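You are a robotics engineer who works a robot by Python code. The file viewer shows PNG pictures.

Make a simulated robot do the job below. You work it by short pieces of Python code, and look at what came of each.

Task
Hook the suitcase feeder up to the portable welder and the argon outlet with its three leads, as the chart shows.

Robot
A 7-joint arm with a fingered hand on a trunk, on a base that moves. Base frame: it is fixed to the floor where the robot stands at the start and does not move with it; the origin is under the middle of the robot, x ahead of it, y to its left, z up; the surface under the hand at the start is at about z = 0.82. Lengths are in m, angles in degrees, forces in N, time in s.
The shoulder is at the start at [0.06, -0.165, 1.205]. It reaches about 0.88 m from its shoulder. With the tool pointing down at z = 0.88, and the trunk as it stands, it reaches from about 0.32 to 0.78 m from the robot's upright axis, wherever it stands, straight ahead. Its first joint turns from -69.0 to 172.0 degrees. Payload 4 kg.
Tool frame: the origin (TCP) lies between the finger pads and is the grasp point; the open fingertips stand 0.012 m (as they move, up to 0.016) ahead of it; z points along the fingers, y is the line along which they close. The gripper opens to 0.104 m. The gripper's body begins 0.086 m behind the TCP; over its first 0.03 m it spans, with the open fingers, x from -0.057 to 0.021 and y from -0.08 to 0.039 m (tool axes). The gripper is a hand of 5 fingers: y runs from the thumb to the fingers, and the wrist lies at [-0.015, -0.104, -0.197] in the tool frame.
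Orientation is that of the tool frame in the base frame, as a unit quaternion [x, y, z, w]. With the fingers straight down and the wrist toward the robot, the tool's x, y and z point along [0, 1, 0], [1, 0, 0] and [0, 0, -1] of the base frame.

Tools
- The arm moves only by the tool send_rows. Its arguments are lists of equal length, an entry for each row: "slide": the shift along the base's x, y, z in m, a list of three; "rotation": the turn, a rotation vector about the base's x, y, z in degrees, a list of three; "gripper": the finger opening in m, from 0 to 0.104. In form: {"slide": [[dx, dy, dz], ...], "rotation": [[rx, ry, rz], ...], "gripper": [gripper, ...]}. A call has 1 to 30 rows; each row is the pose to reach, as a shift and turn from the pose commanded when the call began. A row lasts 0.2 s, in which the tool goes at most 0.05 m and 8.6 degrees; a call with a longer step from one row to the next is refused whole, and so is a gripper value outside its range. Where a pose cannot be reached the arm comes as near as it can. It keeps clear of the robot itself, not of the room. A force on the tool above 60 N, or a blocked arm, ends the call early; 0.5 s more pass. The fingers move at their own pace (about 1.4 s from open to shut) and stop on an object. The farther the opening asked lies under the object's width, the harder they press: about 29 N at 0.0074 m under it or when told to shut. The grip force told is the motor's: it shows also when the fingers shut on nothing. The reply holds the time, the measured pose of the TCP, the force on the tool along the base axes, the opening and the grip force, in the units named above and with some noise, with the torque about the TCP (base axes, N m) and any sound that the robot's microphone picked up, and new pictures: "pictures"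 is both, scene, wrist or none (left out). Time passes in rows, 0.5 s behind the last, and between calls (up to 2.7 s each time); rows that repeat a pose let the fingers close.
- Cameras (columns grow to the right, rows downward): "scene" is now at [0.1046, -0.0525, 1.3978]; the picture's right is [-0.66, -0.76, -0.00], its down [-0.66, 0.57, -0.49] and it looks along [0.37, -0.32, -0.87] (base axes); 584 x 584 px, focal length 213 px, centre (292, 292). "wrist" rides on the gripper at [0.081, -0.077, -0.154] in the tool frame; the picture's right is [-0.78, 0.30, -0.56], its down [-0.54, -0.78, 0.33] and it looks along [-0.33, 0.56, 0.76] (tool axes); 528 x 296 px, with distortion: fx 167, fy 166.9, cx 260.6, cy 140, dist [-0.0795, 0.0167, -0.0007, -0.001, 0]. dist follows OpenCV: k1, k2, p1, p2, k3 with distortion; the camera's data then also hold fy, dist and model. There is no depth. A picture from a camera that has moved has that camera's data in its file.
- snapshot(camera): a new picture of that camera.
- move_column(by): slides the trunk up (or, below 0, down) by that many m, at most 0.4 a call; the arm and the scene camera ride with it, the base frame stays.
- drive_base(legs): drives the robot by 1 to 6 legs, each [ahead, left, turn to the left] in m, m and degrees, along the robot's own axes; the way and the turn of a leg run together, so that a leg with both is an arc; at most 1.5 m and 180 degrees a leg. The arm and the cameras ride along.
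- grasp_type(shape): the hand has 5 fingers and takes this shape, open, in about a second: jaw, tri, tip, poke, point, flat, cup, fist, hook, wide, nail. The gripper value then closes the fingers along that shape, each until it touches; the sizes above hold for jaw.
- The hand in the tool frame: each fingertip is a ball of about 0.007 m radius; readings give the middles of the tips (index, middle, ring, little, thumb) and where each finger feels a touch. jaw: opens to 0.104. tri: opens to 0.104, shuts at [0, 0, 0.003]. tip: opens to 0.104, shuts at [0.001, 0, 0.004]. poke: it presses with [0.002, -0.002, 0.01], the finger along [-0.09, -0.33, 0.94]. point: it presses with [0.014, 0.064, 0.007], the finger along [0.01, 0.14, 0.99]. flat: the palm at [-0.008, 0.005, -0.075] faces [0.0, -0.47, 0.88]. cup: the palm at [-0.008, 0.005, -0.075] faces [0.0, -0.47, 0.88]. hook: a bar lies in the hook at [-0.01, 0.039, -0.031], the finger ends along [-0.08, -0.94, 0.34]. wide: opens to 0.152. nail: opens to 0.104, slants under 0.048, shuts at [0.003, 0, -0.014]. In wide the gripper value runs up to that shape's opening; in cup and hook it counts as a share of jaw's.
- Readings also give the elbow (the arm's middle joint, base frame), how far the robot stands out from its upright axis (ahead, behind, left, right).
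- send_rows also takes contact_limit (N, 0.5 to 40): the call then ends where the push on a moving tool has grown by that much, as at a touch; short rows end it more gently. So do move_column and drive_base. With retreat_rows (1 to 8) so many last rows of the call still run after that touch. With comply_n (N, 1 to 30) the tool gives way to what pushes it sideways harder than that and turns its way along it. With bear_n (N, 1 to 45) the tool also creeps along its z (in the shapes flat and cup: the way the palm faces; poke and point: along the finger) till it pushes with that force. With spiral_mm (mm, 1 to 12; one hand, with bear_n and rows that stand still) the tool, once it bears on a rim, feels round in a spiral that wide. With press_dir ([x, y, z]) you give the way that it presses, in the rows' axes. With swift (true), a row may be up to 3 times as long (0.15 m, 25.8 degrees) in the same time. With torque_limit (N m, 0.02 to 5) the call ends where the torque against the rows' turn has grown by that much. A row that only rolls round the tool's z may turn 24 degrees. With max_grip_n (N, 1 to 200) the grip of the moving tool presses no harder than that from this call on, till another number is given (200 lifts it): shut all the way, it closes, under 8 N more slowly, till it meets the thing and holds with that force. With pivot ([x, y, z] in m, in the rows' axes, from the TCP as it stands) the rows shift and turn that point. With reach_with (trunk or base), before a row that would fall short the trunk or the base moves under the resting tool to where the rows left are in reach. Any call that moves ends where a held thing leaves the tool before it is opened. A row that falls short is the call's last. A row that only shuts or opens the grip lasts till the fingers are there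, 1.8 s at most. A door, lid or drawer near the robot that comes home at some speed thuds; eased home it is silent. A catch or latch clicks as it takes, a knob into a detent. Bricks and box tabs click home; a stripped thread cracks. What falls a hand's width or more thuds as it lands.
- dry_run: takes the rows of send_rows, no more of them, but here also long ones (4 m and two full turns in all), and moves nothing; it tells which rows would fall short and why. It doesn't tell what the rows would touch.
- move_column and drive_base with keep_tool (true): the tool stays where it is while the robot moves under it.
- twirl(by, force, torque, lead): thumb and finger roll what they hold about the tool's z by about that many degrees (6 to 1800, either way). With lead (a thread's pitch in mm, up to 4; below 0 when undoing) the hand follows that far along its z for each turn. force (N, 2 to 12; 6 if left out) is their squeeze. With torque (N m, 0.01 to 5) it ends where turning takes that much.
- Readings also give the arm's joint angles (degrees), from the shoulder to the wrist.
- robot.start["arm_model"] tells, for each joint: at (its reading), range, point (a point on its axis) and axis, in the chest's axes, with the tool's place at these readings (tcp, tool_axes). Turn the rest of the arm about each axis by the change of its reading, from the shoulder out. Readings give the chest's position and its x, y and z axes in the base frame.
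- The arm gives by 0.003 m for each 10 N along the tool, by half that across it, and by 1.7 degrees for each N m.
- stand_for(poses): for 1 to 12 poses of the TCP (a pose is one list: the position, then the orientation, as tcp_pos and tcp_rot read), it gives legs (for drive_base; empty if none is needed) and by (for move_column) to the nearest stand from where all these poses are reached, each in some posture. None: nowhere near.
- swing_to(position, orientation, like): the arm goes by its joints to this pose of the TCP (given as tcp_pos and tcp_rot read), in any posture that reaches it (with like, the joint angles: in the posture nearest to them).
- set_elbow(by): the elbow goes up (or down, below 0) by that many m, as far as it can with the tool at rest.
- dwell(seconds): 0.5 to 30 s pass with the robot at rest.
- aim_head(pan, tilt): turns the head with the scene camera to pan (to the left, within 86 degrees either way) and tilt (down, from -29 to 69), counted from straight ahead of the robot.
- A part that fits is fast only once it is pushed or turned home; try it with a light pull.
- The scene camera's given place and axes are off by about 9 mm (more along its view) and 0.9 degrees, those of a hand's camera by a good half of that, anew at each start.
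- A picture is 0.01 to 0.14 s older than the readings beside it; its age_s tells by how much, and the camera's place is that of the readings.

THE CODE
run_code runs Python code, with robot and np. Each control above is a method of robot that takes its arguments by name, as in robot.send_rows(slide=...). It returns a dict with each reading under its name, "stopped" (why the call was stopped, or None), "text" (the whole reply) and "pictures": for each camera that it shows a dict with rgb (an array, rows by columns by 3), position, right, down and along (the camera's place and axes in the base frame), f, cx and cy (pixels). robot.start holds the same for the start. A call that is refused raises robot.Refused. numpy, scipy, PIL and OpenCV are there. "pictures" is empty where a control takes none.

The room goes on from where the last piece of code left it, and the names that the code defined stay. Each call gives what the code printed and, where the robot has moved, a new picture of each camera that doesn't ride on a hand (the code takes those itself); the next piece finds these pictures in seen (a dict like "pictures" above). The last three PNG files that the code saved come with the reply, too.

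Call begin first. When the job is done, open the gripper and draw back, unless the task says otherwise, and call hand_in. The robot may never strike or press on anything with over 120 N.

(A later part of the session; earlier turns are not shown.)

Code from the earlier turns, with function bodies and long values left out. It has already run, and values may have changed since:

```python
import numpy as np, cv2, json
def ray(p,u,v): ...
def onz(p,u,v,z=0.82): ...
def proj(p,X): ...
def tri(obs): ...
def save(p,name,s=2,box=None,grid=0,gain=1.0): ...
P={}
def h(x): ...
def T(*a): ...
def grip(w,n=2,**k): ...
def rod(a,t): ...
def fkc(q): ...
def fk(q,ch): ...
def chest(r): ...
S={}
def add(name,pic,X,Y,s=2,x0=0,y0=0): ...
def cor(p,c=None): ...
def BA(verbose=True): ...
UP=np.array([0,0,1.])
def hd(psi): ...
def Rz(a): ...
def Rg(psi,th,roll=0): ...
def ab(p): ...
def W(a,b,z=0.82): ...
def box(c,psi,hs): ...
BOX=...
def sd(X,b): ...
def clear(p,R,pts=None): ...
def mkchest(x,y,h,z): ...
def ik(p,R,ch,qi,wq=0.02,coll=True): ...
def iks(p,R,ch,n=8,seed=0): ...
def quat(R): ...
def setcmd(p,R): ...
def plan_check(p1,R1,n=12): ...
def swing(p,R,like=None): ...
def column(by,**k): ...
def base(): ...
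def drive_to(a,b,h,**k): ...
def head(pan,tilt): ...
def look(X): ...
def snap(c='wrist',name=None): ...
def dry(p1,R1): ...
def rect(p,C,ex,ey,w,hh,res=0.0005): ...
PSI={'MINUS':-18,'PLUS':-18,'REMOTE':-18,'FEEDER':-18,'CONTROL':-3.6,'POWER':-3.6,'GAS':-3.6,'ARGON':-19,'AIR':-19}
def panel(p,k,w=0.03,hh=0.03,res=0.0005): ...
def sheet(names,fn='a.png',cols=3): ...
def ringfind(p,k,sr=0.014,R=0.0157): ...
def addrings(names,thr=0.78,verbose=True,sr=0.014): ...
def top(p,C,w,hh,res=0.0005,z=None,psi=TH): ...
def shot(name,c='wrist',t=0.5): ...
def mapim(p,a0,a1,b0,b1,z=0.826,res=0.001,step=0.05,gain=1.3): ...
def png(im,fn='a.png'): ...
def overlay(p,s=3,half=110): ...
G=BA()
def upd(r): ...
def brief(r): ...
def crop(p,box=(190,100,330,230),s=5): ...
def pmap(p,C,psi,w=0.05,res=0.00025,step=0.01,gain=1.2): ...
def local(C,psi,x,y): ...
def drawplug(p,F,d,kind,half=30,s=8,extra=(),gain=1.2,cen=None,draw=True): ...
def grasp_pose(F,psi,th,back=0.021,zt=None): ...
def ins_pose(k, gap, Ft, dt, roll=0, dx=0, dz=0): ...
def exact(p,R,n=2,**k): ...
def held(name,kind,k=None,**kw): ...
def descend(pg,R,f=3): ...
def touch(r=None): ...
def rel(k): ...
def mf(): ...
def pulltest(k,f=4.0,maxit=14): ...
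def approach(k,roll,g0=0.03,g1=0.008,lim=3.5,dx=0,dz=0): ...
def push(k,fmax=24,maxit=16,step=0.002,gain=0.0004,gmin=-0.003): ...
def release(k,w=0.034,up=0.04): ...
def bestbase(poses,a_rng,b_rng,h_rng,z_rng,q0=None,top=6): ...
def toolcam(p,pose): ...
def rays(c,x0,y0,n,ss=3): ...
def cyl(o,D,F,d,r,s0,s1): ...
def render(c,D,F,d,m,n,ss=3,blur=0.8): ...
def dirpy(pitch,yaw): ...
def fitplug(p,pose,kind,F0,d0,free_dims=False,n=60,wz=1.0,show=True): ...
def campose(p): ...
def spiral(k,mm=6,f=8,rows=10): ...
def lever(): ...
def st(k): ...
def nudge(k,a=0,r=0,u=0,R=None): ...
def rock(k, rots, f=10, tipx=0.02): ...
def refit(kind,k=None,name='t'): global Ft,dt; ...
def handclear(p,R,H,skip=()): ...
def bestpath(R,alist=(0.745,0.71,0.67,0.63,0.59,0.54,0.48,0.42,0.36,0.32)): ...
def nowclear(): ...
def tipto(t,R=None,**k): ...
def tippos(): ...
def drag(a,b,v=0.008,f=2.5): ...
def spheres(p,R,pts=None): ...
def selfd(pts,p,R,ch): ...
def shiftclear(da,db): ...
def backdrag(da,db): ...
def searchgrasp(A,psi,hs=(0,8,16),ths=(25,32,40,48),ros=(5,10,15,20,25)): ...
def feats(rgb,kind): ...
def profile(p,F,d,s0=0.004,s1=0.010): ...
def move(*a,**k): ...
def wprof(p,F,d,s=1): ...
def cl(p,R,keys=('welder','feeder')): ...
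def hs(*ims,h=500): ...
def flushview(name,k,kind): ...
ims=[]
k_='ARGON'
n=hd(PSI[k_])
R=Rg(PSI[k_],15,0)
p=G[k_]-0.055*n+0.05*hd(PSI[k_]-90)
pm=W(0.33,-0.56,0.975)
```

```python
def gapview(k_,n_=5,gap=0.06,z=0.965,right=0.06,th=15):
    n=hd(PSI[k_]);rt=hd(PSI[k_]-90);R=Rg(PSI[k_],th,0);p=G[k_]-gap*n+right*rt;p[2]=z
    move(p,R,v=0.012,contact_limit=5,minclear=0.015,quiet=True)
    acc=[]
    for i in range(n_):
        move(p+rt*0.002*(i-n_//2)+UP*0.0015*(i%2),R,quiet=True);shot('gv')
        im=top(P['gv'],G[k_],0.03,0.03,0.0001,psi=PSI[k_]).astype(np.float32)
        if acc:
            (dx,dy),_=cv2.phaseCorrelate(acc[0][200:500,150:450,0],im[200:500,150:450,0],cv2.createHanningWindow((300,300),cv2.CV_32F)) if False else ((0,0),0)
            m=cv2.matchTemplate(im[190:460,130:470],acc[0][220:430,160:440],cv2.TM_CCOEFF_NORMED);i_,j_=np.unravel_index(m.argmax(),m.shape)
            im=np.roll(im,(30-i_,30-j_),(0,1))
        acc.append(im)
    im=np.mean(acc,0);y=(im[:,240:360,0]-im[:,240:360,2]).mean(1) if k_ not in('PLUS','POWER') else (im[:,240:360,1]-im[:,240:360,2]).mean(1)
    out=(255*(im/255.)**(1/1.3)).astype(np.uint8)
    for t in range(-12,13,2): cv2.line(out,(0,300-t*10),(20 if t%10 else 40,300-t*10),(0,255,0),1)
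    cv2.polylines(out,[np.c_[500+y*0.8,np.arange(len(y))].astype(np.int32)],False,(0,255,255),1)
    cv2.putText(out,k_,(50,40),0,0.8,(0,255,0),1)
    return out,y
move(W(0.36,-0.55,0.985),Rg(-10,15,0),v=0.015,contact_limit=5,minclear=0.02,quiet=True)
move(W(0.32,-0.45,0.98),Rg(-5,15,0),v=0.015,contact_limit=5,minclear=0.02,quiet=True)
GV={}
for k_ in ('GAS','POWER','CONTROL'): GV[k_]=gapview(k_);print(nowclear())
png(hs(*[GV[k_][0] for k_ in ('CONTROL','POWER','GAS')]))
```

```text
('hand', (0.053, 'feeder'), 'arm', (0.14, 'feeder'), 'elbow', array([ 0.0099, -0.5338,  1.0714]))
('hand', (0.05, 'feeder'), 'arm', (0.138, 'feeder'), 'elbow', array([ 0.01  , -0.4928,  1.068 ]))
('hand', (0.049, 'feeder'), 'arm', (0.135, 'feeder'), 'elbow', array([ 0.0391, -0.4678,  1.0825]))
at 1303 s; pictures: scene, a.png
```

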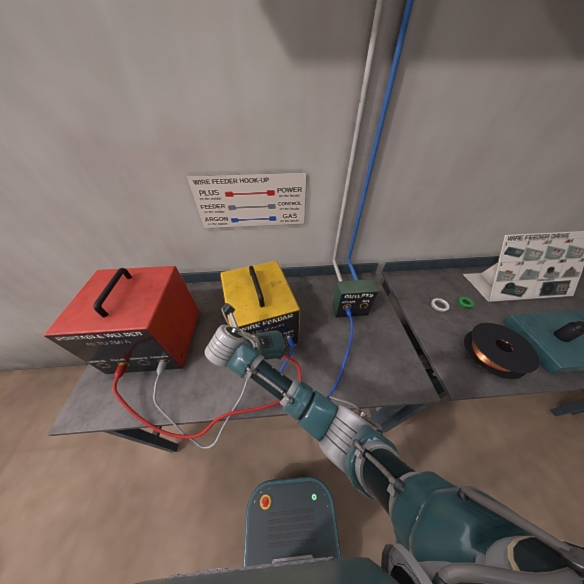

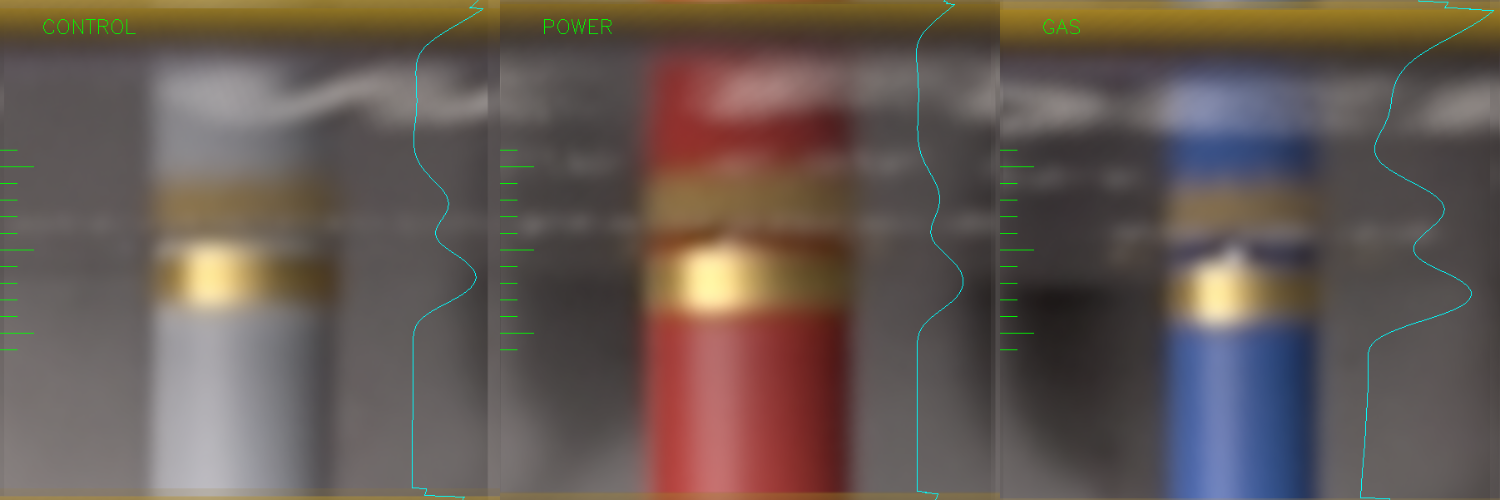

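```python
k='POWER';n=hd(PSI[k])
Ft=np.array([0.0175,-0.0013,0.0145]);dt=dirpy(32,0);F0=Ft.copy();d0=dt.copy()
p,R=ins_pose(k,0.001,Ft,dt,0)
pa=p-0.05*R[:,2];print(plan_check(pa,R),clear(p,R),cl(p,R))
move(S['p']-0.02*n,v=0.01,contact_limit=5,quiet=True)
move(pa,R,w=0.042,v=0.01,contact_limit=5,minclear=0.015)
move(p-0.02*R[:,2],R,v=0.005,contact_limit=4)
move(p,R,v=0.003,contact_limit=3);exact(p,R);print(touch(),rel(k))
shot('y1');png(hs(held('y1','red',k,half=50,s=7)));save(P['y1'],'b.png',s=2)
```

```text
((0.049, 'feeder', 10, np.float64(0.08)), np.float64(0.0), array([ 11.,  -3., -45.,  92., -41., -95., 125.])) (0.024, 'feeder', 10) ([('welder', 0.231, 0.279), ('feeder', 0.024, 0.125)], array([ 20.,   0., -53.,  79., -31., -92., 137.]), np.float64(0.0))
t 1306.4 abz [ 0.329  -0.3049  0.9415] F [-0.5, -0.2, -0.8] w 0.0412 0.0 q [18, 2, -54, 91, -33, -100, 132] | 
t 1308.0 abz [ 0.341  -0.3038  0.9169] F [0.8, 0.4, -0.1] w 0.0412 0.0 q [19, 1, -53, 84, -32, -96, 135] | 
t 1310.1 abz [ 0.3526 -0.3012  0.8985] F [-0.1, 0.2, -0.3] w 0.0412 0.1 q [20, 0, -53, 79, -32, -92, 136] | 
[] gap 1.6 right -0.5 up -0.1 yaw -0.2 pitch 0.0 | Fn 0.7 Fr -0.6 Fu -1.4
at 1312 s; pictures: scene, a.png, b.png
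```

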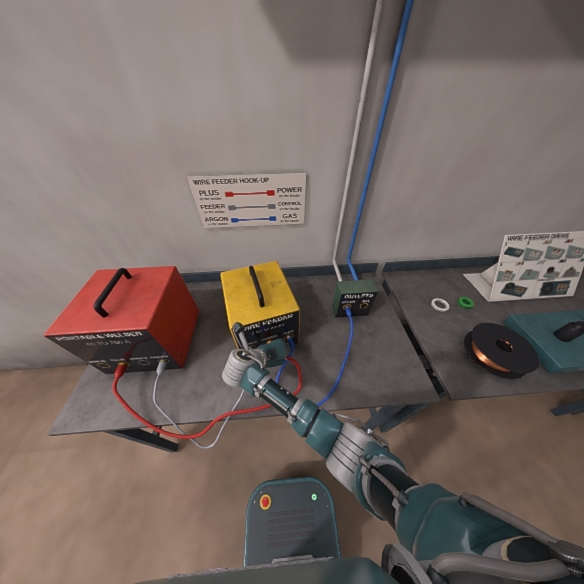

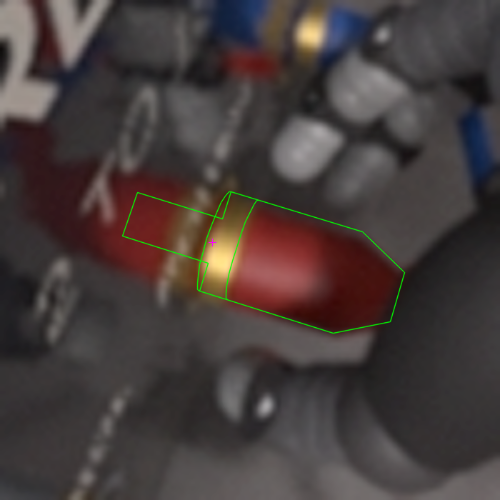

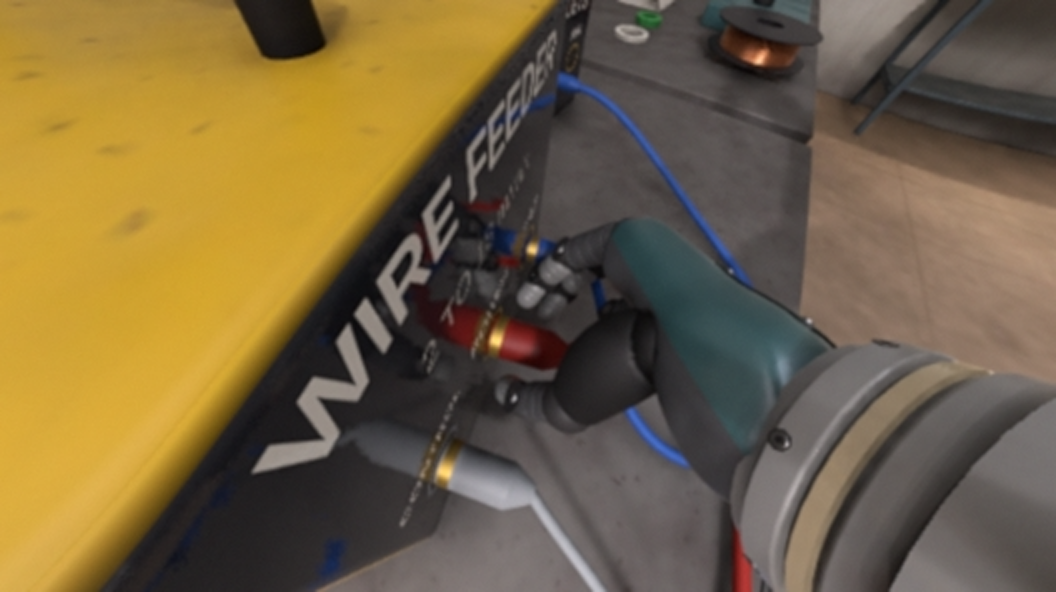

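```python
def easeoff(k,w=0.036):
    n=hd(PSI[k])
    for i in range(10):
        F=mf()
        if F@n>-3.5: break
        move(S['p']-(0.002 if F@n<-7 else 0.001)*n,hold=1,quiet=True)
    print('eased',rel(k),mf())
    move(w=w,hold=3);move(S['p']-0.006*n-0.045*S['R'][:,2],v=0.01,contact_limit=6)
move(w=0.010,hold=4,max_grip_n=24);print(rel(k))
push(k,fmax=16,step=0.0018,maxit=10,gmin=-0.004)
shot('y2')
easeoff(k)
move(S['p']-0.02*n+0.025*UP,v=0.01,contact_limit=5,quiet=True)
GV['POWER2']=gapview('POWER');png(hs(GV['POWER'][0],GV['POWER2'][0],held('y2','red',k,half=35,s=8,draw=False)))
```

```text
t 1313.7 abz [ 0.3546 -0.2998  0.8982] F [-0.1, -0.1, -0.4] w 0.0187 24.2 q [20, -1, -53, 78, -32, -92, 136] | mean force: [-0.06, -0.05, 0.23] ; touch: [[0.008, 0.0119, 0.0042], [-0.0084, 0.0131, 0.0037], -, -, [-0.0004, -0.0117, 0.0026]]
gap -0.8 right 0.5 up -0.5 yaw -0.2 pitch 0.0 | Fn -0.1 Fr 0.1 Fu -0.4
   gap -1.0 right 0.5 up -0.6 yaw -0.2 pitch 0.0  [-2.3 -0.2  0.9] w 0.0187 []
   gap -0.4 right -0.5 up 0.2 yaw -0.3 pitch -0.1  [-6.7 -0.1  2. ] w 0.0187 []
   gap -0.8 right -0.4 up 0.6 yaw -0.1 pitch -0.1  [-8.8 -0.2  1. ] w 0.0187 []
   gap -0.9 right -0.2 up 0.5 yaw -0.1 pitch -0.1  [-11.5   0.5   0.5] w 0.0188 []
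   gap -2.2 right 0.0 up 0.3 yaw -0.1 pitch -0.2  [-13.4   0.4   0.7] w 0.0187 []
   gap -2.6 right 0.2 up 0.6 yaw -0.1 pitch -0.4  [-16.2  -0.9  -1. ] w 0.0188 []
['touch: [[0.0083, 0.0111, 0.0045], [-0.0084, 0.0109, 0.0035], -, -, [-0.0018, -0.0122, 0.0042]]']
eased gap -1.2 right 0.2 up 0.3 yaw 0.3 pitch 0.0 | Fn -4.0 Fr 0.8 Fu -1.1 [-2.88  0.59  0.33]
t 1329.0 abz [ 0.3573 -0.2992  0.9006] F [0.4, -0.4, 0.3] w 0.0372 0.2 q [21, 0, -54, 78, -31, -92, 137] | mean force: [-0.95, -0.07, 0.13]
t 1331.6 abz [ 0.3291 -0.3078  0.9376] F [-0.1, -0.5, -1.1] w 0.0372 0.2 q [18, 2, -54, 90, -32, -100, 132] |
at 1342 s; pictures: scene, a.png
```

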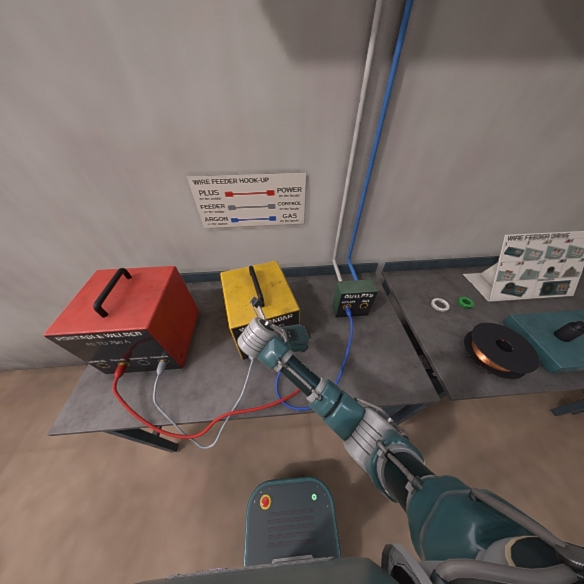

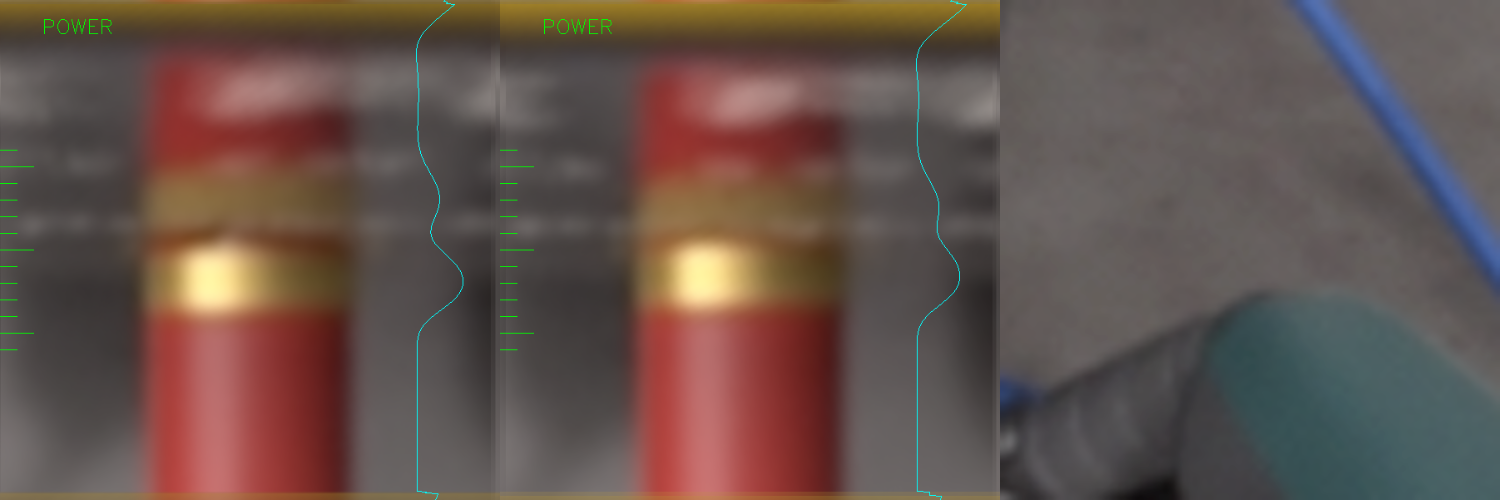

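```python
def straddle(k,kind,th=32,w=0.038,roll=0):
    global Ft,dt,F0,d0
    n=hd(PSI[k]);dt=dirpy(th,0);Ft=np.array([0,-0.0013,0.0036])+0.0207*dt;F0=Ft.copy();d0=dt.copy()
    p,R=ins_pose(k,0.0015,Ft,dt,roll);pa=p-0.05*R[:,2];print(plan_check(pa,R),clear(p,R))
    for r in (lambda:move(pa,R,w=w,v=0.01,contact_limit=5,minclear=0.015,quiet=True),lambda:move(p-0.02*R[:,2],R,v=0.005,contact_limit=4,quiet=True),lambda:move(p,R,v=0.003,contact_limit=3,quiet=True)):
        if r()['stopped']: print('STOPPED',touch());break
    else: exact(p,R)
    print(touch(),rel(k),nowclear());shot('y');return held('y',kind,k,half=50,s=7)
def seat(k,wg):
    n=hd(PSI[k])
    move(w=wg,hold=4,max_grip_n=24);print(rel(k))
    push(k,fmax=14,step=0.0018,maxit=10,gmin=-0.004)
    easeoff(k,w=0.034)
    move(S['p']-0.02*n+0.025*UP,v=0.01,contact_limit=5,quiet=True)
move(S['p']-0.025*n,v=0.01,contact_limit=5,quiet=True)
im=straddle('GAS','blue');png(im);save(P['y'],'b.png',s=2)
```

```text
((0.051, 'feeder', 10, np.float64(1.0)), np.float64(0.0), array([  7.,  -1., -32.,  97., -42., -86., 115.])) (0.024, 'feeder', 10)
[] gap 1.7 right -1.3 up -0.4 yaw 0.2 pitch 0.3 | Fn 0.4 Fr 0.6 Fu -0.7 ('hand', (0.025, 'feeder'), 'arm', (0.127, 'feeder'), 'elbow', array([ 0.0065, -0.5305,  1.0686]))
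at 1351 s; pictures: scene, a.png, b.png
```

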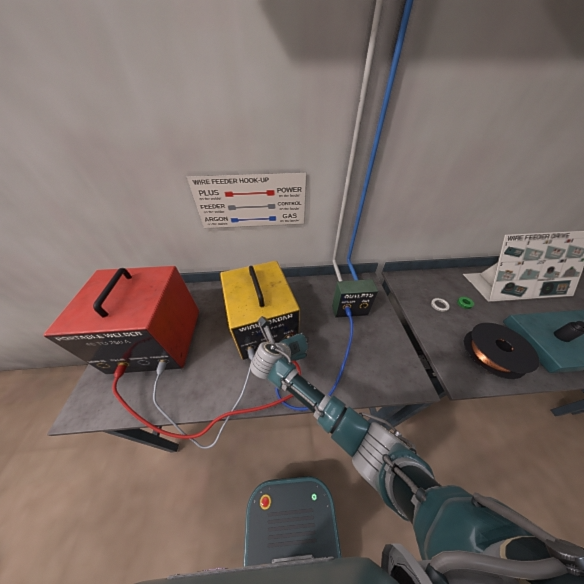

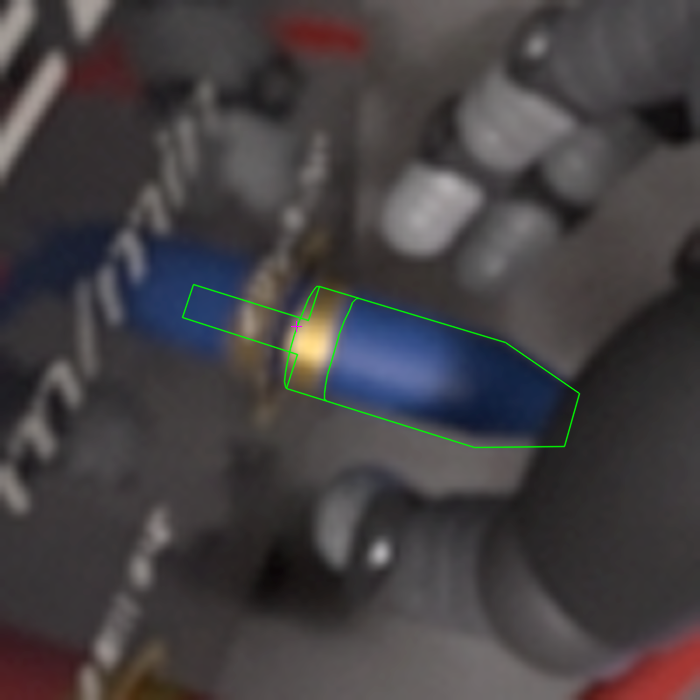

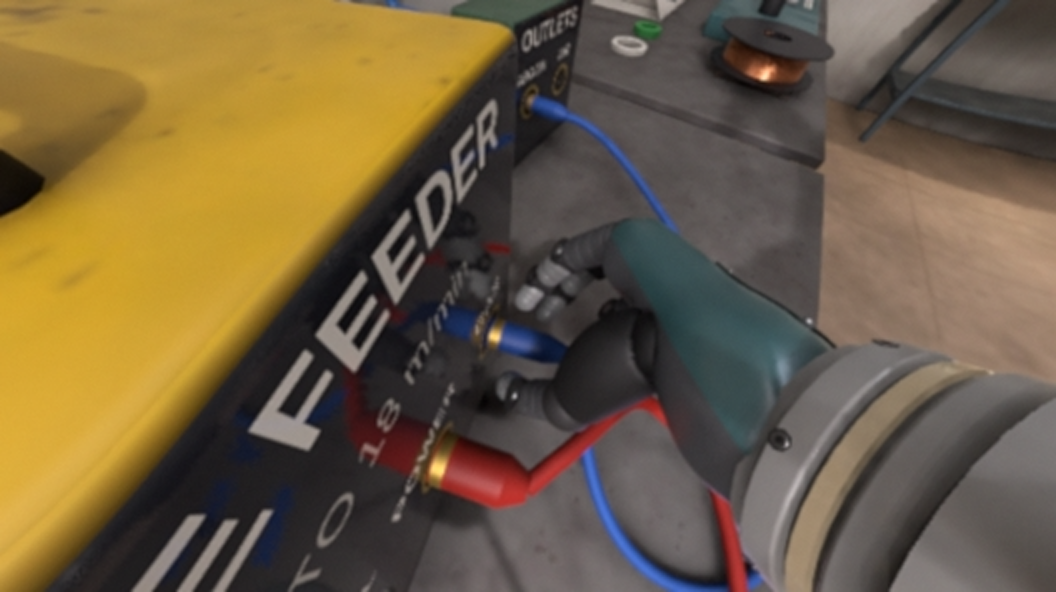

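```python
seat('GAS',0.002)
GV['GAS2']=gapview('GAS',n_=3);png(hs(GV['GAS'][0],GV['GAS2'][0]))
move(W(0.33,-0.52,0.98),Rg(-12,25,0),v=0.015,contact_limit=5,minclear=0.02,quiet=True)
move(W(0.43,-0.61,0.97),Rg(-18,30,0),v=0.015,contact_limit=5,minclear=0.02,quiet=True)
im=straddle('ARGON','blue');png(im,'b.png')
```

```text
t 1353.9 abz [ 0.3714 -0.3694  0.8986] F [2.9, -0.9, 0.8] w 0.0115 23.5 q [19, 8, -49, 84, -28, -89, 133] | mean force: [0.5, -0.52, 0.51] ; touch: [[0.0067, 0.0075, 0.0041], [-0.0106, 0.0083, 0.0023], -, -, [-0.0011, -0.009, 0.0037]]
gap 1.4 right 0.1 up -0.1 yaw 0.1 pitch 0.4 | Fn 3.0 Fr 0.7 Fu 0.8
   gap 0.9 right 0.3 up 0.4 yaw 0.2 pitch 0.4  [ 0.7 -0.8  2.1] w 0.0111 []
   gap -1.6 right 1.8 up 1.6 yaw -0.4 pitch 0.2  [-1.8  1.7  1.3] w 0.0106 []
   gap -0.5 right 1.4 up -0.1 yaw -0.4 pitch -0.1  [-5.5  2.5  0.6] w 0.0106 []
   gap -0.3 right 1.5 up -0.3 yaw -0.3 pitch -0.2  [-9.5  1.6  1. ] w 0.0104 []
   gap -1.3 right 0.2 up 1.8 yaw 0.1 pitch -0.2  [-10.3   0.1   0.6] w 0.0112 []
   gap -1.4 right 1.0 up 2.2 yaw -0.0 pitch -0.3  [-12.2  -1.1   1. ] w 0.0114 []
   gap -1.6 right 1.3 up 2.0 yaw -0.2 pitch -0.3  [-14.4  -0.3   1. ] w 0.0109 []
['touch: [[0.0066, 0.0074, 0.0039], [-0.0111, 0.0081, 0.0013], -, -, [-0.0022, -0.0094, 0.0029]]']
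eased gap 1.3 right 0.4 up 1.7 yaw 0.0 pitch 0.0 | Fn -0.7 Fr -2.4 Fu -4.7 [-0.76  1.45 -4.67]
t 1374.2 abz [ 0.3717 -0.3694  0.9001] F [-0.3, 0.6, -0.1] w 0.0351 0.1 q [19, 7, -48, 84, -28, -89, 132] | mean force: [-0.31, -0.01, -0.43]
t 1376.6 abz [ 0.3439 -0.3767  0.9404] F [-0.3, -0.2, 0.5] w 0.0351 0.0 q [16, 10, -48, 97, -29, -96, 128] | 
OFF by [-0.0002 -0.0038 -0.0017]
((0.053, 'outlet', 10, np.float64(1.0)), np.float64(0.0), array([ 27.,  21., -28.,  75., -16., -80., 124.])) (0.027, 'outlet', 10)
OFF by [ 0.002   0.001  -0.0033]
[] gap 2.3 right -0.7 up -0.1 yaw 0.1 pitch -0.0 | Fn -0.3 Fr 0.6 Fu -0.3 ('hand', (0.028, 'outlet'), 'arm', (0.086, 'feeder'), 'elbow', array([ 0.0701, -0.5877,  1.112 ]))
at 1402 s; pictures: scene, a.png, b.png
```

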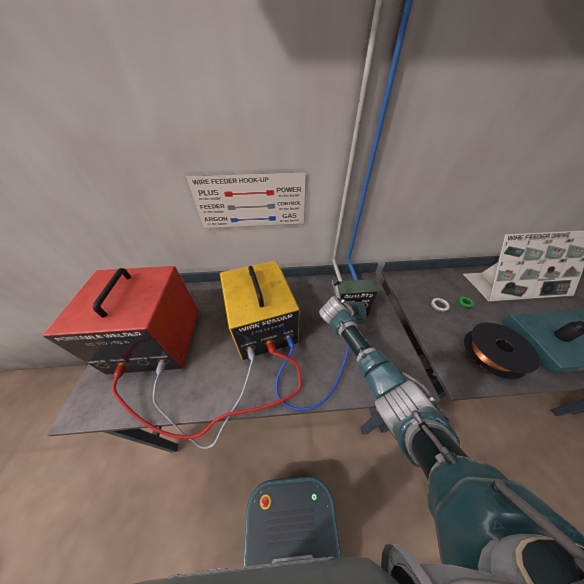

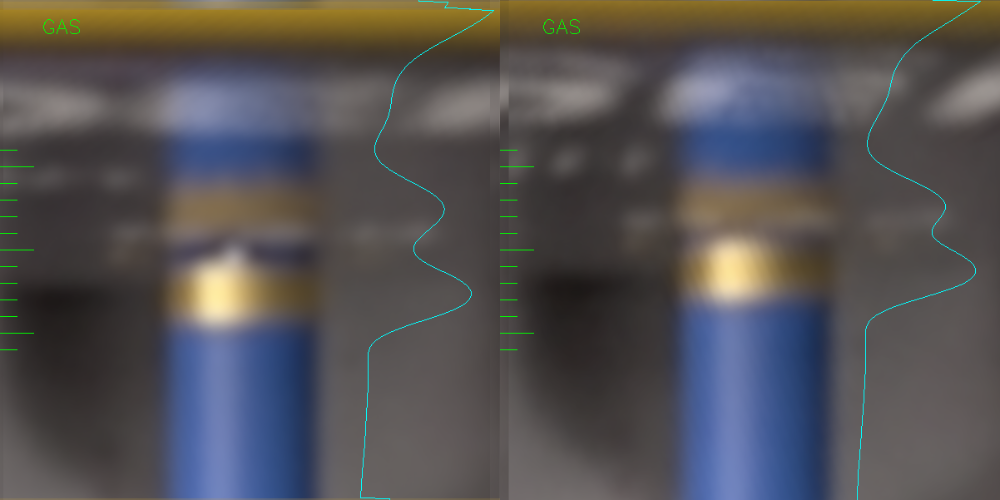

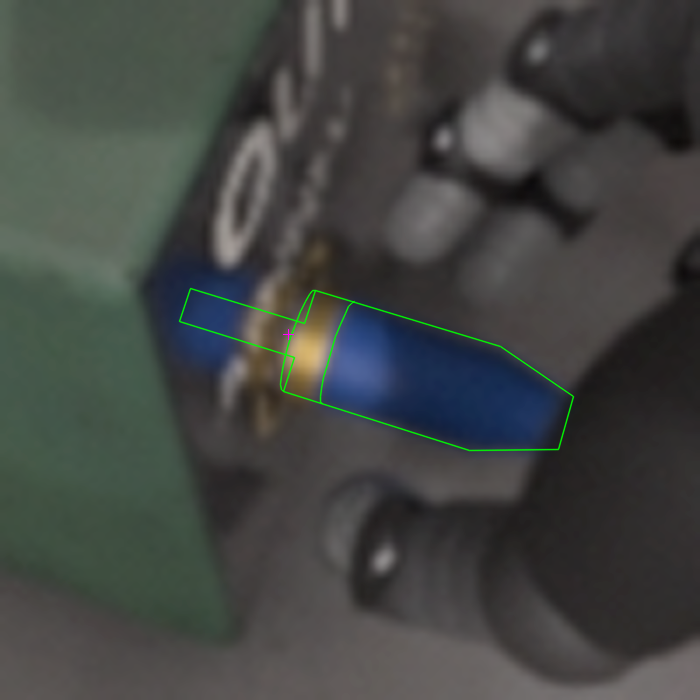

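```python
seat('ARGON',0.002)
GV['ARGON2']=gapview('ARGON',n_=3,gap=0.075);png(hs(GV['ARGON2'][0],flushview('gv','ARGON','blue'),flushview('fARGON','ARGON','blue')));print(nowclear())
```

```text
t 1404.6 abz [ 0.4974 -0.6114  0.8977] F [0.1, 0.5, 0.7] w 0.0121 23.8 q [32, 17, -30, 60, -19, -72, 128] | mean force: [-0.03, -0.07, 0.23] ; touch: [[0.008, 0.0086, 0.005], [-0.0084, 0.0083, 0.0035], -, -, [-0.0005, -0.0094, 0.0031]]
gap 1.9 right -0.8 up 0.1 yaw 0.1 pitch -0.0 | Fn -0.1 Fr -0.5 Fu 0.7
   gap 1.8 right 0.9 up 0.8 yaw -0.1 pitch -0.2  [-4.9 -1.7  0.7] w 0.0118 []
   gap 1.6 right 1.4 up -0.2 yaw 0.2 pitch -0.1  [-10.1  -0.4   1.1] w 0.0119 []
   gap 1.3 right 1.5 up -0.3 yaw 0.2 pitch -0.2  [-12.4  -1.1   1.6] w 0.0119 []
   gap -0.0 right 1.1 up 0.6 yaw 0.1 pitch -0.2  [-13.2  -0.4   1. ] w 0.0131 []
   gap -0.4 right 0.9 up 0.7 yaw 0.0 pitch -0.4  [-15.9   0.1   2.3] w 0.0136 []
['touch: [[0.0069, 0.007, 0.0039], [-0.0098, 0.008, 0.0022], -, -, [-0.0014, -0.0087, 0.002]]']
eased gap 4.1 right 0.1 up 0.0 yaw 0.1 pitch 0.0 | Fn -3.4 Fr 2.0 Fu -2.2 [-1.28 -0.92 -0.73]
t 1421.4 abz [ 0.4974 -0.6099  0.9004] F [-0.2, 0.1, 0.1] w 0.036 0.1 q [31, 17, -30, 61, -19, -72, 128] | mean force: [-0.08, -0.3, -0.4]
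t 1423.8 abz [ 0.4665 -0.6106  0.9387] F [0.3, 0.1, 0.1] w 0.036 0.0 q [27, 21, -28, 76, -17, -80, 125] | 
('hand', (0.069, 'outlet'), 'arm', (0.167, 'feeder'), 'elbow', array([ 0.0679, -0.6422,  1.1347]))
at 1431 s; pictures: scene, a.png
```

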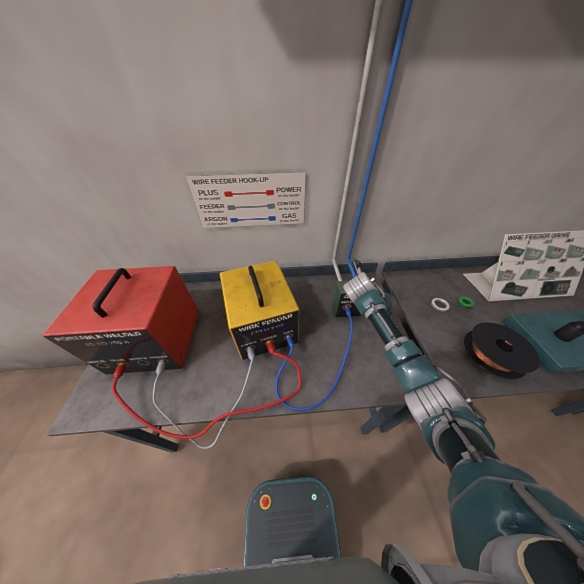

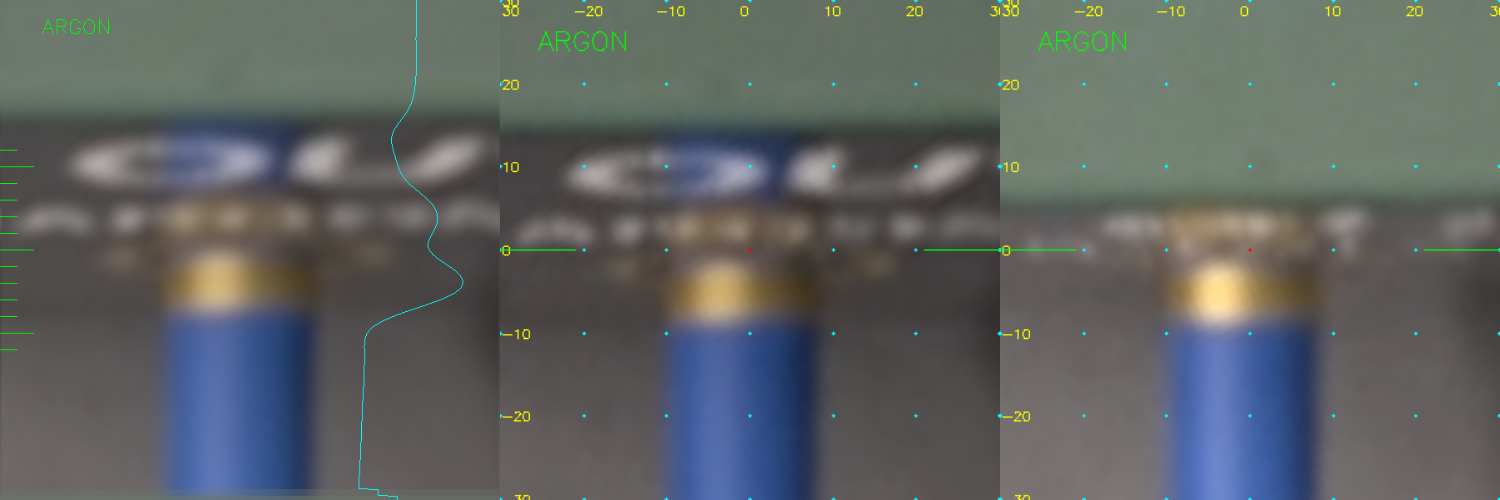

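```python
move(W(0.28,-0.56,1.02),Rg(-10,20,0),v=0.02,contact_limit=6,minclear=0.02,quiet=True)
drive_to(-0.27,0.30,-33);print(nowclear())
look(W(0.35,0.05,0.9))
for k_ in ('FEEDER','PLUS'):
    n=hd(PSI[k_]);rt=hd(PSI[k_]-90);R=Rg(PSI[k_],15,0);p=G[k_]-0.078*n+0.06*rt;p[2]=0.975
    print(k_,plan_check(p,R))
```

```text
t 1444.7 abz [ 0.1142 -0.0392  1.0192] F [0.9, -0.2, -0.6] w 0.036 0.1 q [10, 31, -28, 123, -10, -112, 112] | 
base [-0.2803  0.2882] -31.7
('hand', (0.195, 'welder'), 'arm', (0.286, 'welder'), 'elbow', array([-0.2345, -0.0652,  1.0948]))
FEEDER ((0.058, 'welder', 0, np.float64(1.0)), np.float64(0.0), array([ 19.,  -3., -13.,  91., -36., -94.,  87.]))
PLUS ((0.058, 'welder', 0, np.float64(1.0)), np.float64(0.0), array([  20.,   -9.,  -29.,   87.,  -39., -104.,  101.]))
at 1446 s; pictures: scene
```

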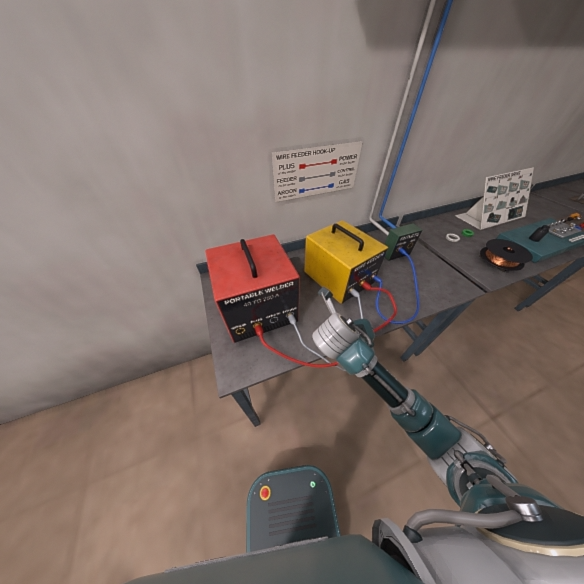

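```python
drive_to(-0.28,0.39,base()[2]);print(nowclear())
for k_ in ('FEEDER','PLUS'): GV[k_]=gapview(k_,n_=3,gap=0.075,z=0.972,th=17);print(nowclear())
png(hs(GV['FEEDER'][0],GV['PLUS'][0]))
```

```text
t 1447.5 abz [0.1131 0.0605 1.0195] F [0.2, -0.5, -0.1] w 0.036 0.0 q [10, 31, -28, 123, -10, -112, 112] | 
base [-0.2776  0.3898] -32.1
('hand', (0.195, 'welder'), 'arm', (0.286, 'welder'), 'elbow', array([-0.2299,  0.0429,  1.0957]))
OFF by [0.0005 0.0045 0.0002]
('hand', (0.057, 'welder'), 'arm', (0.147, 'welder'), 'elbow', array([-0.1349,  0.0474,  1.1121]))
('hand', (0.058, 'welder'), 'arm', (0.147, 'welder'), 'elbow', array([-0.1117,  0.12  ,  1.0969]))
at 1466 s; pictures: scene, a.png
```

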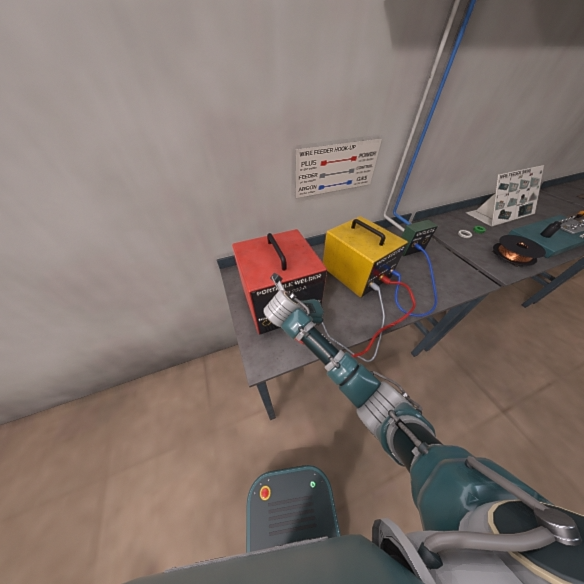

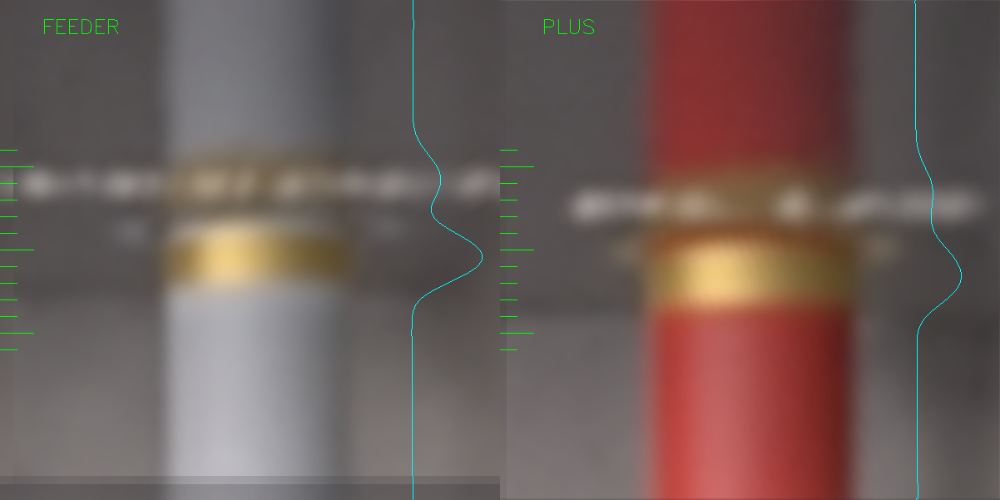

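```python
move(S['p']-0.02*hd(PSI['PLUS']),v=0.01,contact_limit=5,quiet=True)
im=straddle('PLUS','red',th=33,w=0.042);png(im)
```

```text
((0.056, 'welder', 10, np.float64(1.0)), np.float64(0.0), array([ 14.,  -3., -27.,  87., -41., -81., 115.])) (0.023, 'welder', 0)
[] gap 2.7 right 1.0 up -1.1 yaw -0.4 pitch -0.0 | Fn -0.0 Fr -1.0 Fu -0.1 ('hand', (0.023, 'welder'), 'arm', (0.136, 'welder'), 'elbow', array([-0.1123,  0.1661,  1.0839]))
at 1477 s; pictures: scene, a.png
```

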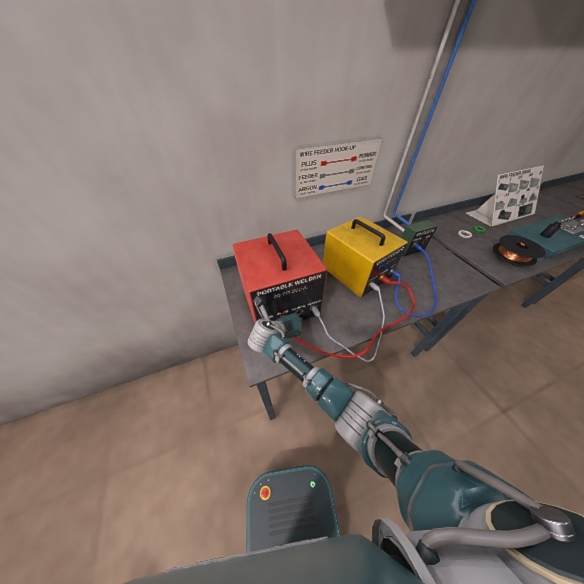

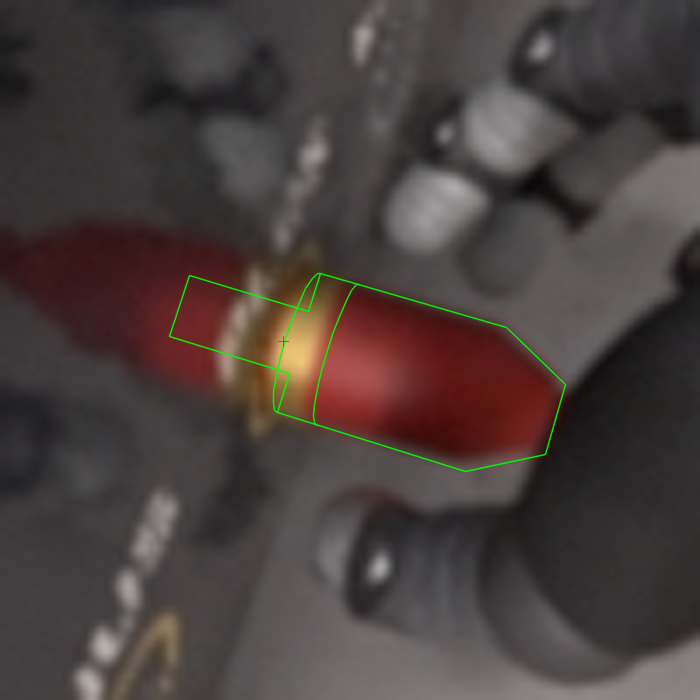

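```python
seat('PLUS',0.010)
p_=G['FEEDER']-0.075*hd(PSI['FEEDER']);p_[2]=0.965
move(p_,v=0.012,contact_limit=5,minclear=0.02,quiet=True)
im=straddle('FEEDER','grey',th=33,w=0.04);png(im)
```

```text
t 1478.6 abz [0.2989 0.2001 0.897 ] F [0.3, 1.5, -0.2] w 0.0185 24.4 q [25, 5, -45, 74, -27, -82, 132] | mean force: [0.43, 0.98, 0.12] ; touch: [[0.0081, 0.0126, 0.0041], [-0.009, 0.012, 0.0016], -, -, [-0.0003, -0.0115, 0.0029]]
gap 2.5 right 1.2 up -0.9 yaw -0.4 pitch -0.0 | Fn -0.2 Fr -1.5 Fu -0.2
   gap 2.2 right 1.3 up -1.0 yaw -0.3 pitch -0.3  [-3.1 -1.4 -0. ] w 0.0185 []
   gap 1.2 right 0.8 up -1.2 yaw -0.5 pitch -0.3  [-5.4 -0.9 -0.2] w 0.0186 []
   gap 0.8 right 0.9 up -1.4 yaw -0.6 pitch -0.3  [-9.  -1.3  1.4] w 0.0186 []
   gap 0.0 right -0.6 up -0.3 yaw -0.8 pitch -0.3  [-13.3  -1.5   0.5] w 0.0185 []
   gap -0.2 right -0.7 up -0.3 yaw -0.7 pitch -0.5  [-14.8  -1.    0.3] w 0.0185 []
['touch: [[0.0077, 0.0116, 0.0043], [-0.009, 0.0118, 0.0018], -, -, [-0.0025, -0.0115, 0.0032]]']
eased gap 2.1 right 0.5 up -0.0 yaw -0.5 pitch -0.0 | Fn -0.0 Fr 2.4 Fu 0.5 [-1.36 -2.26  0.05]
t 1493.2 abz [0.2987 0.2034 0.8981] F [0.3, -0.5, 0.4] w 0.0346 0.0 q [25, 5, -44, 73, -28, -82, 132] | mean force: [-0.31, -0.59, -0.22]
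t 1495.7 abz [0.2681 0.2017 0.9348] F [-0.2, -0.2, 0.7] w 0.0346 0.0 q [22, 8, -45, 87, -27, -90, 129] | 
((0.056, 'welder', 10, np.float64(1.0)), np.float64(0.0), array([ 22.,  22., -36.,  88., -16., -80., 123.])) (0.023, 'welder', 0)
[] gap 1.5 right 0.7 up -0.0 yaw 0.2 pitch 0.0 | Fn -0.1 Fr 0.1 Fu 0.0 ('hand', (0.023, 'welder'), 'arm', (0.137, 'welder'), 'elbow', array([-0.131 ,  0.0947,  1.0947]))
at 1510 s; pictures: scene, a.png
```

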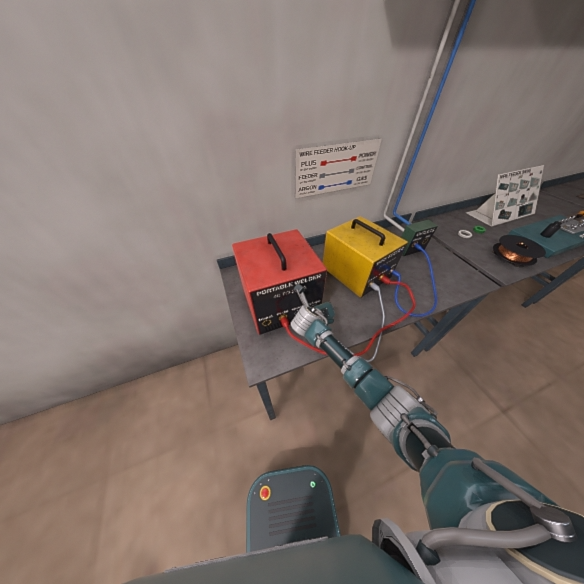

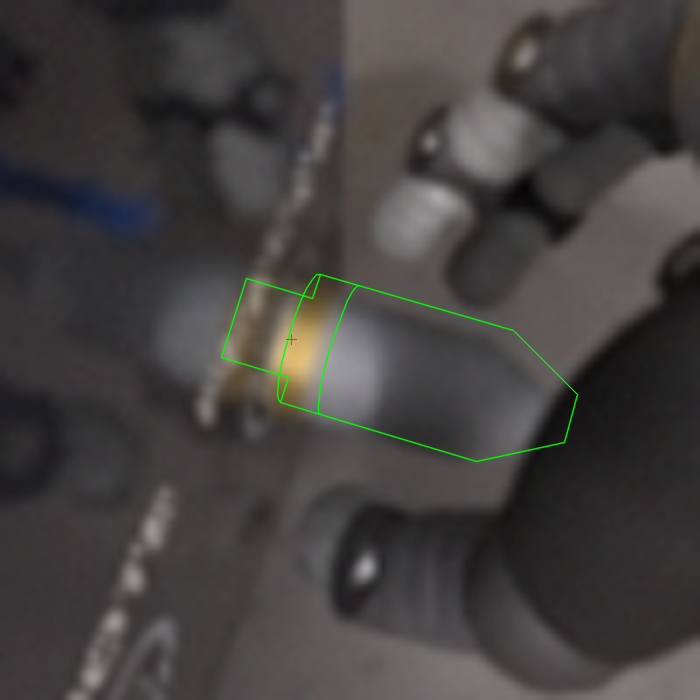

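```python
seat('FEEDER',0.007)
for k_ in ('FEEDER','PLUS'): GV[k_+'2']=gapview(k_,n_=3,gap=0.075,z=0.972,th=17);print(nowclear())
png(hs(GV['FEEDER'][0],GV['FEEDER2'][0],GV['PLUS'][0],GV['PLUS2'][0],h=420))
```

```text
t 1512.0 abz [0.302  0.0683 0.8986] F [0.0, -0.3, -0.2] w 0.0148 24.3 q [25, 17, -38, 75, -19, -72, 126] | mean force: [0.01, -0.55, 0.1] ; touch: [[0.009, 0.0095, 0.0054], [-0.0092, 0.0102, 0.0031], -, -, [-0.0001, -0.0113, 0.0028]]
gap 1.1 right 1.0 up 0.2 yaw 0.1 pitch -0.2 | Fn 0.1 Fr 0.3 Fu -0.2
   gap 1.2 right 0.7 up -0.8 yaw -0.1 pitch -0.3  [-2.  -0.1  1.2] w 0.0148 []
   gap 0.8 right 1.2 up -0.3 yaw -0.0 pitch -0.4  [-5.1 -0.   1.3] w 0.0153 []
   gap 0.2 right 1.4 up -0.0 yaw 0.1 pitch -0.3  [-9.1 -1.   1.6] w 0.0154 []
   gap -2.1 right 0.4 up -0.7 yaw -0.1 pitch -0.5  [-10.3  -0.1   0.4] w 0.0154 []
   gap -1.3 right 1.7 up 0.6 yaw -0.2 pitch -0.6  [-12.3  -0.8  -0.8] w 0.0152 []
   gap -1.8 right 1.7 up 0.2 yaw -0.2 pitch -0.6  [-15.6  -1.    0.9] w 0.0158 []
['touch: [[0.0071, 0.0097, 0.0038], [-0.0092, 0.0104, 0.0033], -, -, [-0.0022, -0.0108, 0.0023]]']
eased gap 0.2 right -0.8 up -0.0 yaw 0.2 pitch -0.3 | Fn -1.2 Fr 2.3 Fu -0.6 [-2.43 -0.81 -1.55]
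t 1528.8 abz [0.3036 0.0705 0.899 ] F [0.4, 0.2, -0.2] w 0.0339 0.1 q [25, 17, -37, 74, -19, -72, 125] | mean force: [-1.03, -0.41, -0.36]
t 1531.2 abz [0.2745 0.0685 0.9375] F [-0.3, 0.6, -0.1] w 0.0339 0.1 q [22, 21, -36, 88, -17, -80, 123] | 
('hand', (0.059, 'welder'), 'arm', (0.151, 'welder'), 'elbow', array([-0.1346,  0.0427,  1.1188]))
('hand', (0.058, 'welder'), 'arm', (0.147, 'welder'), 'elbow', array([-0.1095,  0.1085,  1.1009]))
at 1548 s; pictures: scene, a.png
```

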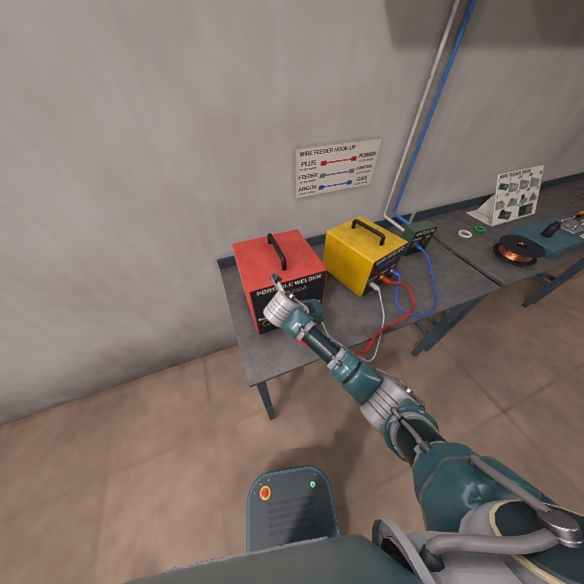

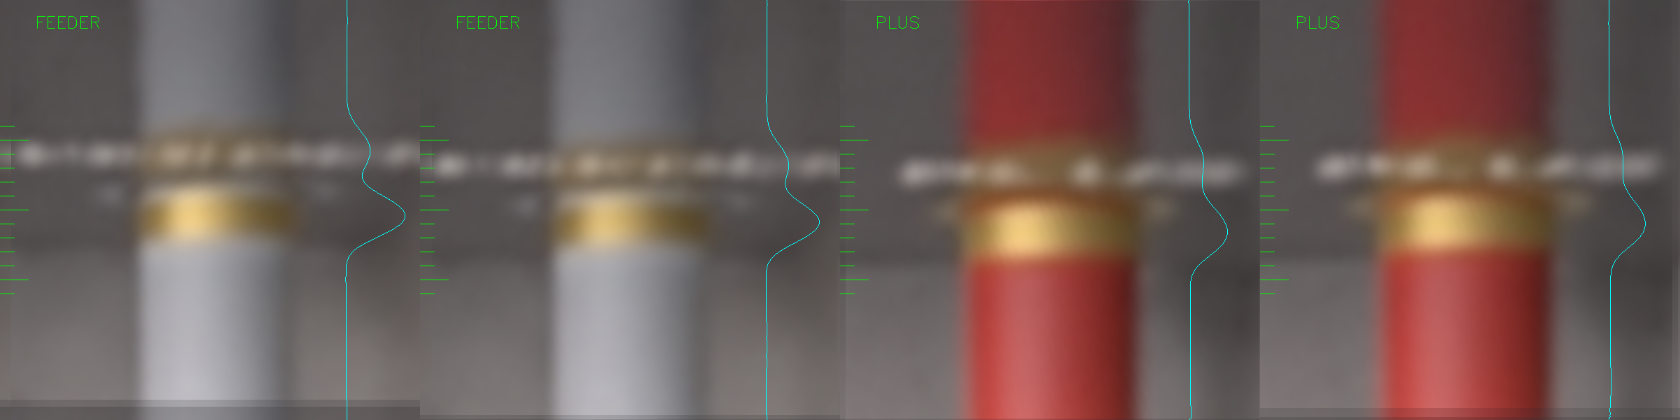

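```python
move(W(0.10,0.05,1.04),Rg(-15,30,0),v=0.02,contact_limit=6,minclear=0.02,quiet=True)
move(w=0.1,hold=6,max_grip_n=200,quiet=True)
drive_to(-0.30,-0.08,-32);print(nowclear())
look(W(0.45,-0.15,0.98));upd(robot.dwell(seconds=3))
shot('fin',c='scene');shot('finw')
save(P['fin'],'a.png',s=4,box=(150,170,450,430));save(P['finw'],'b.png',s=2)
print(S['r']['width'],touch(),S['r']['wrist_force'])
```

```text
t 1562.0 abz [ 0.0784 -0.4187  1.039 ] F [-0.8, -0.7, -0.3] w 0.0974 0.1 q [1, 42, -25, 131, -6, -98, 118] | 
base [-0.2982 -0.0777] -31.9
('hand', (0.245, 'table'), 'arm', (0.378, 'table'), 'elbow', array([-0.3095, -0.4703,  1.1283]))
0.0974 [] [-0.3, -0.8, 0.5]
at 1567 s; pictures: scene, a.png, b.png
```

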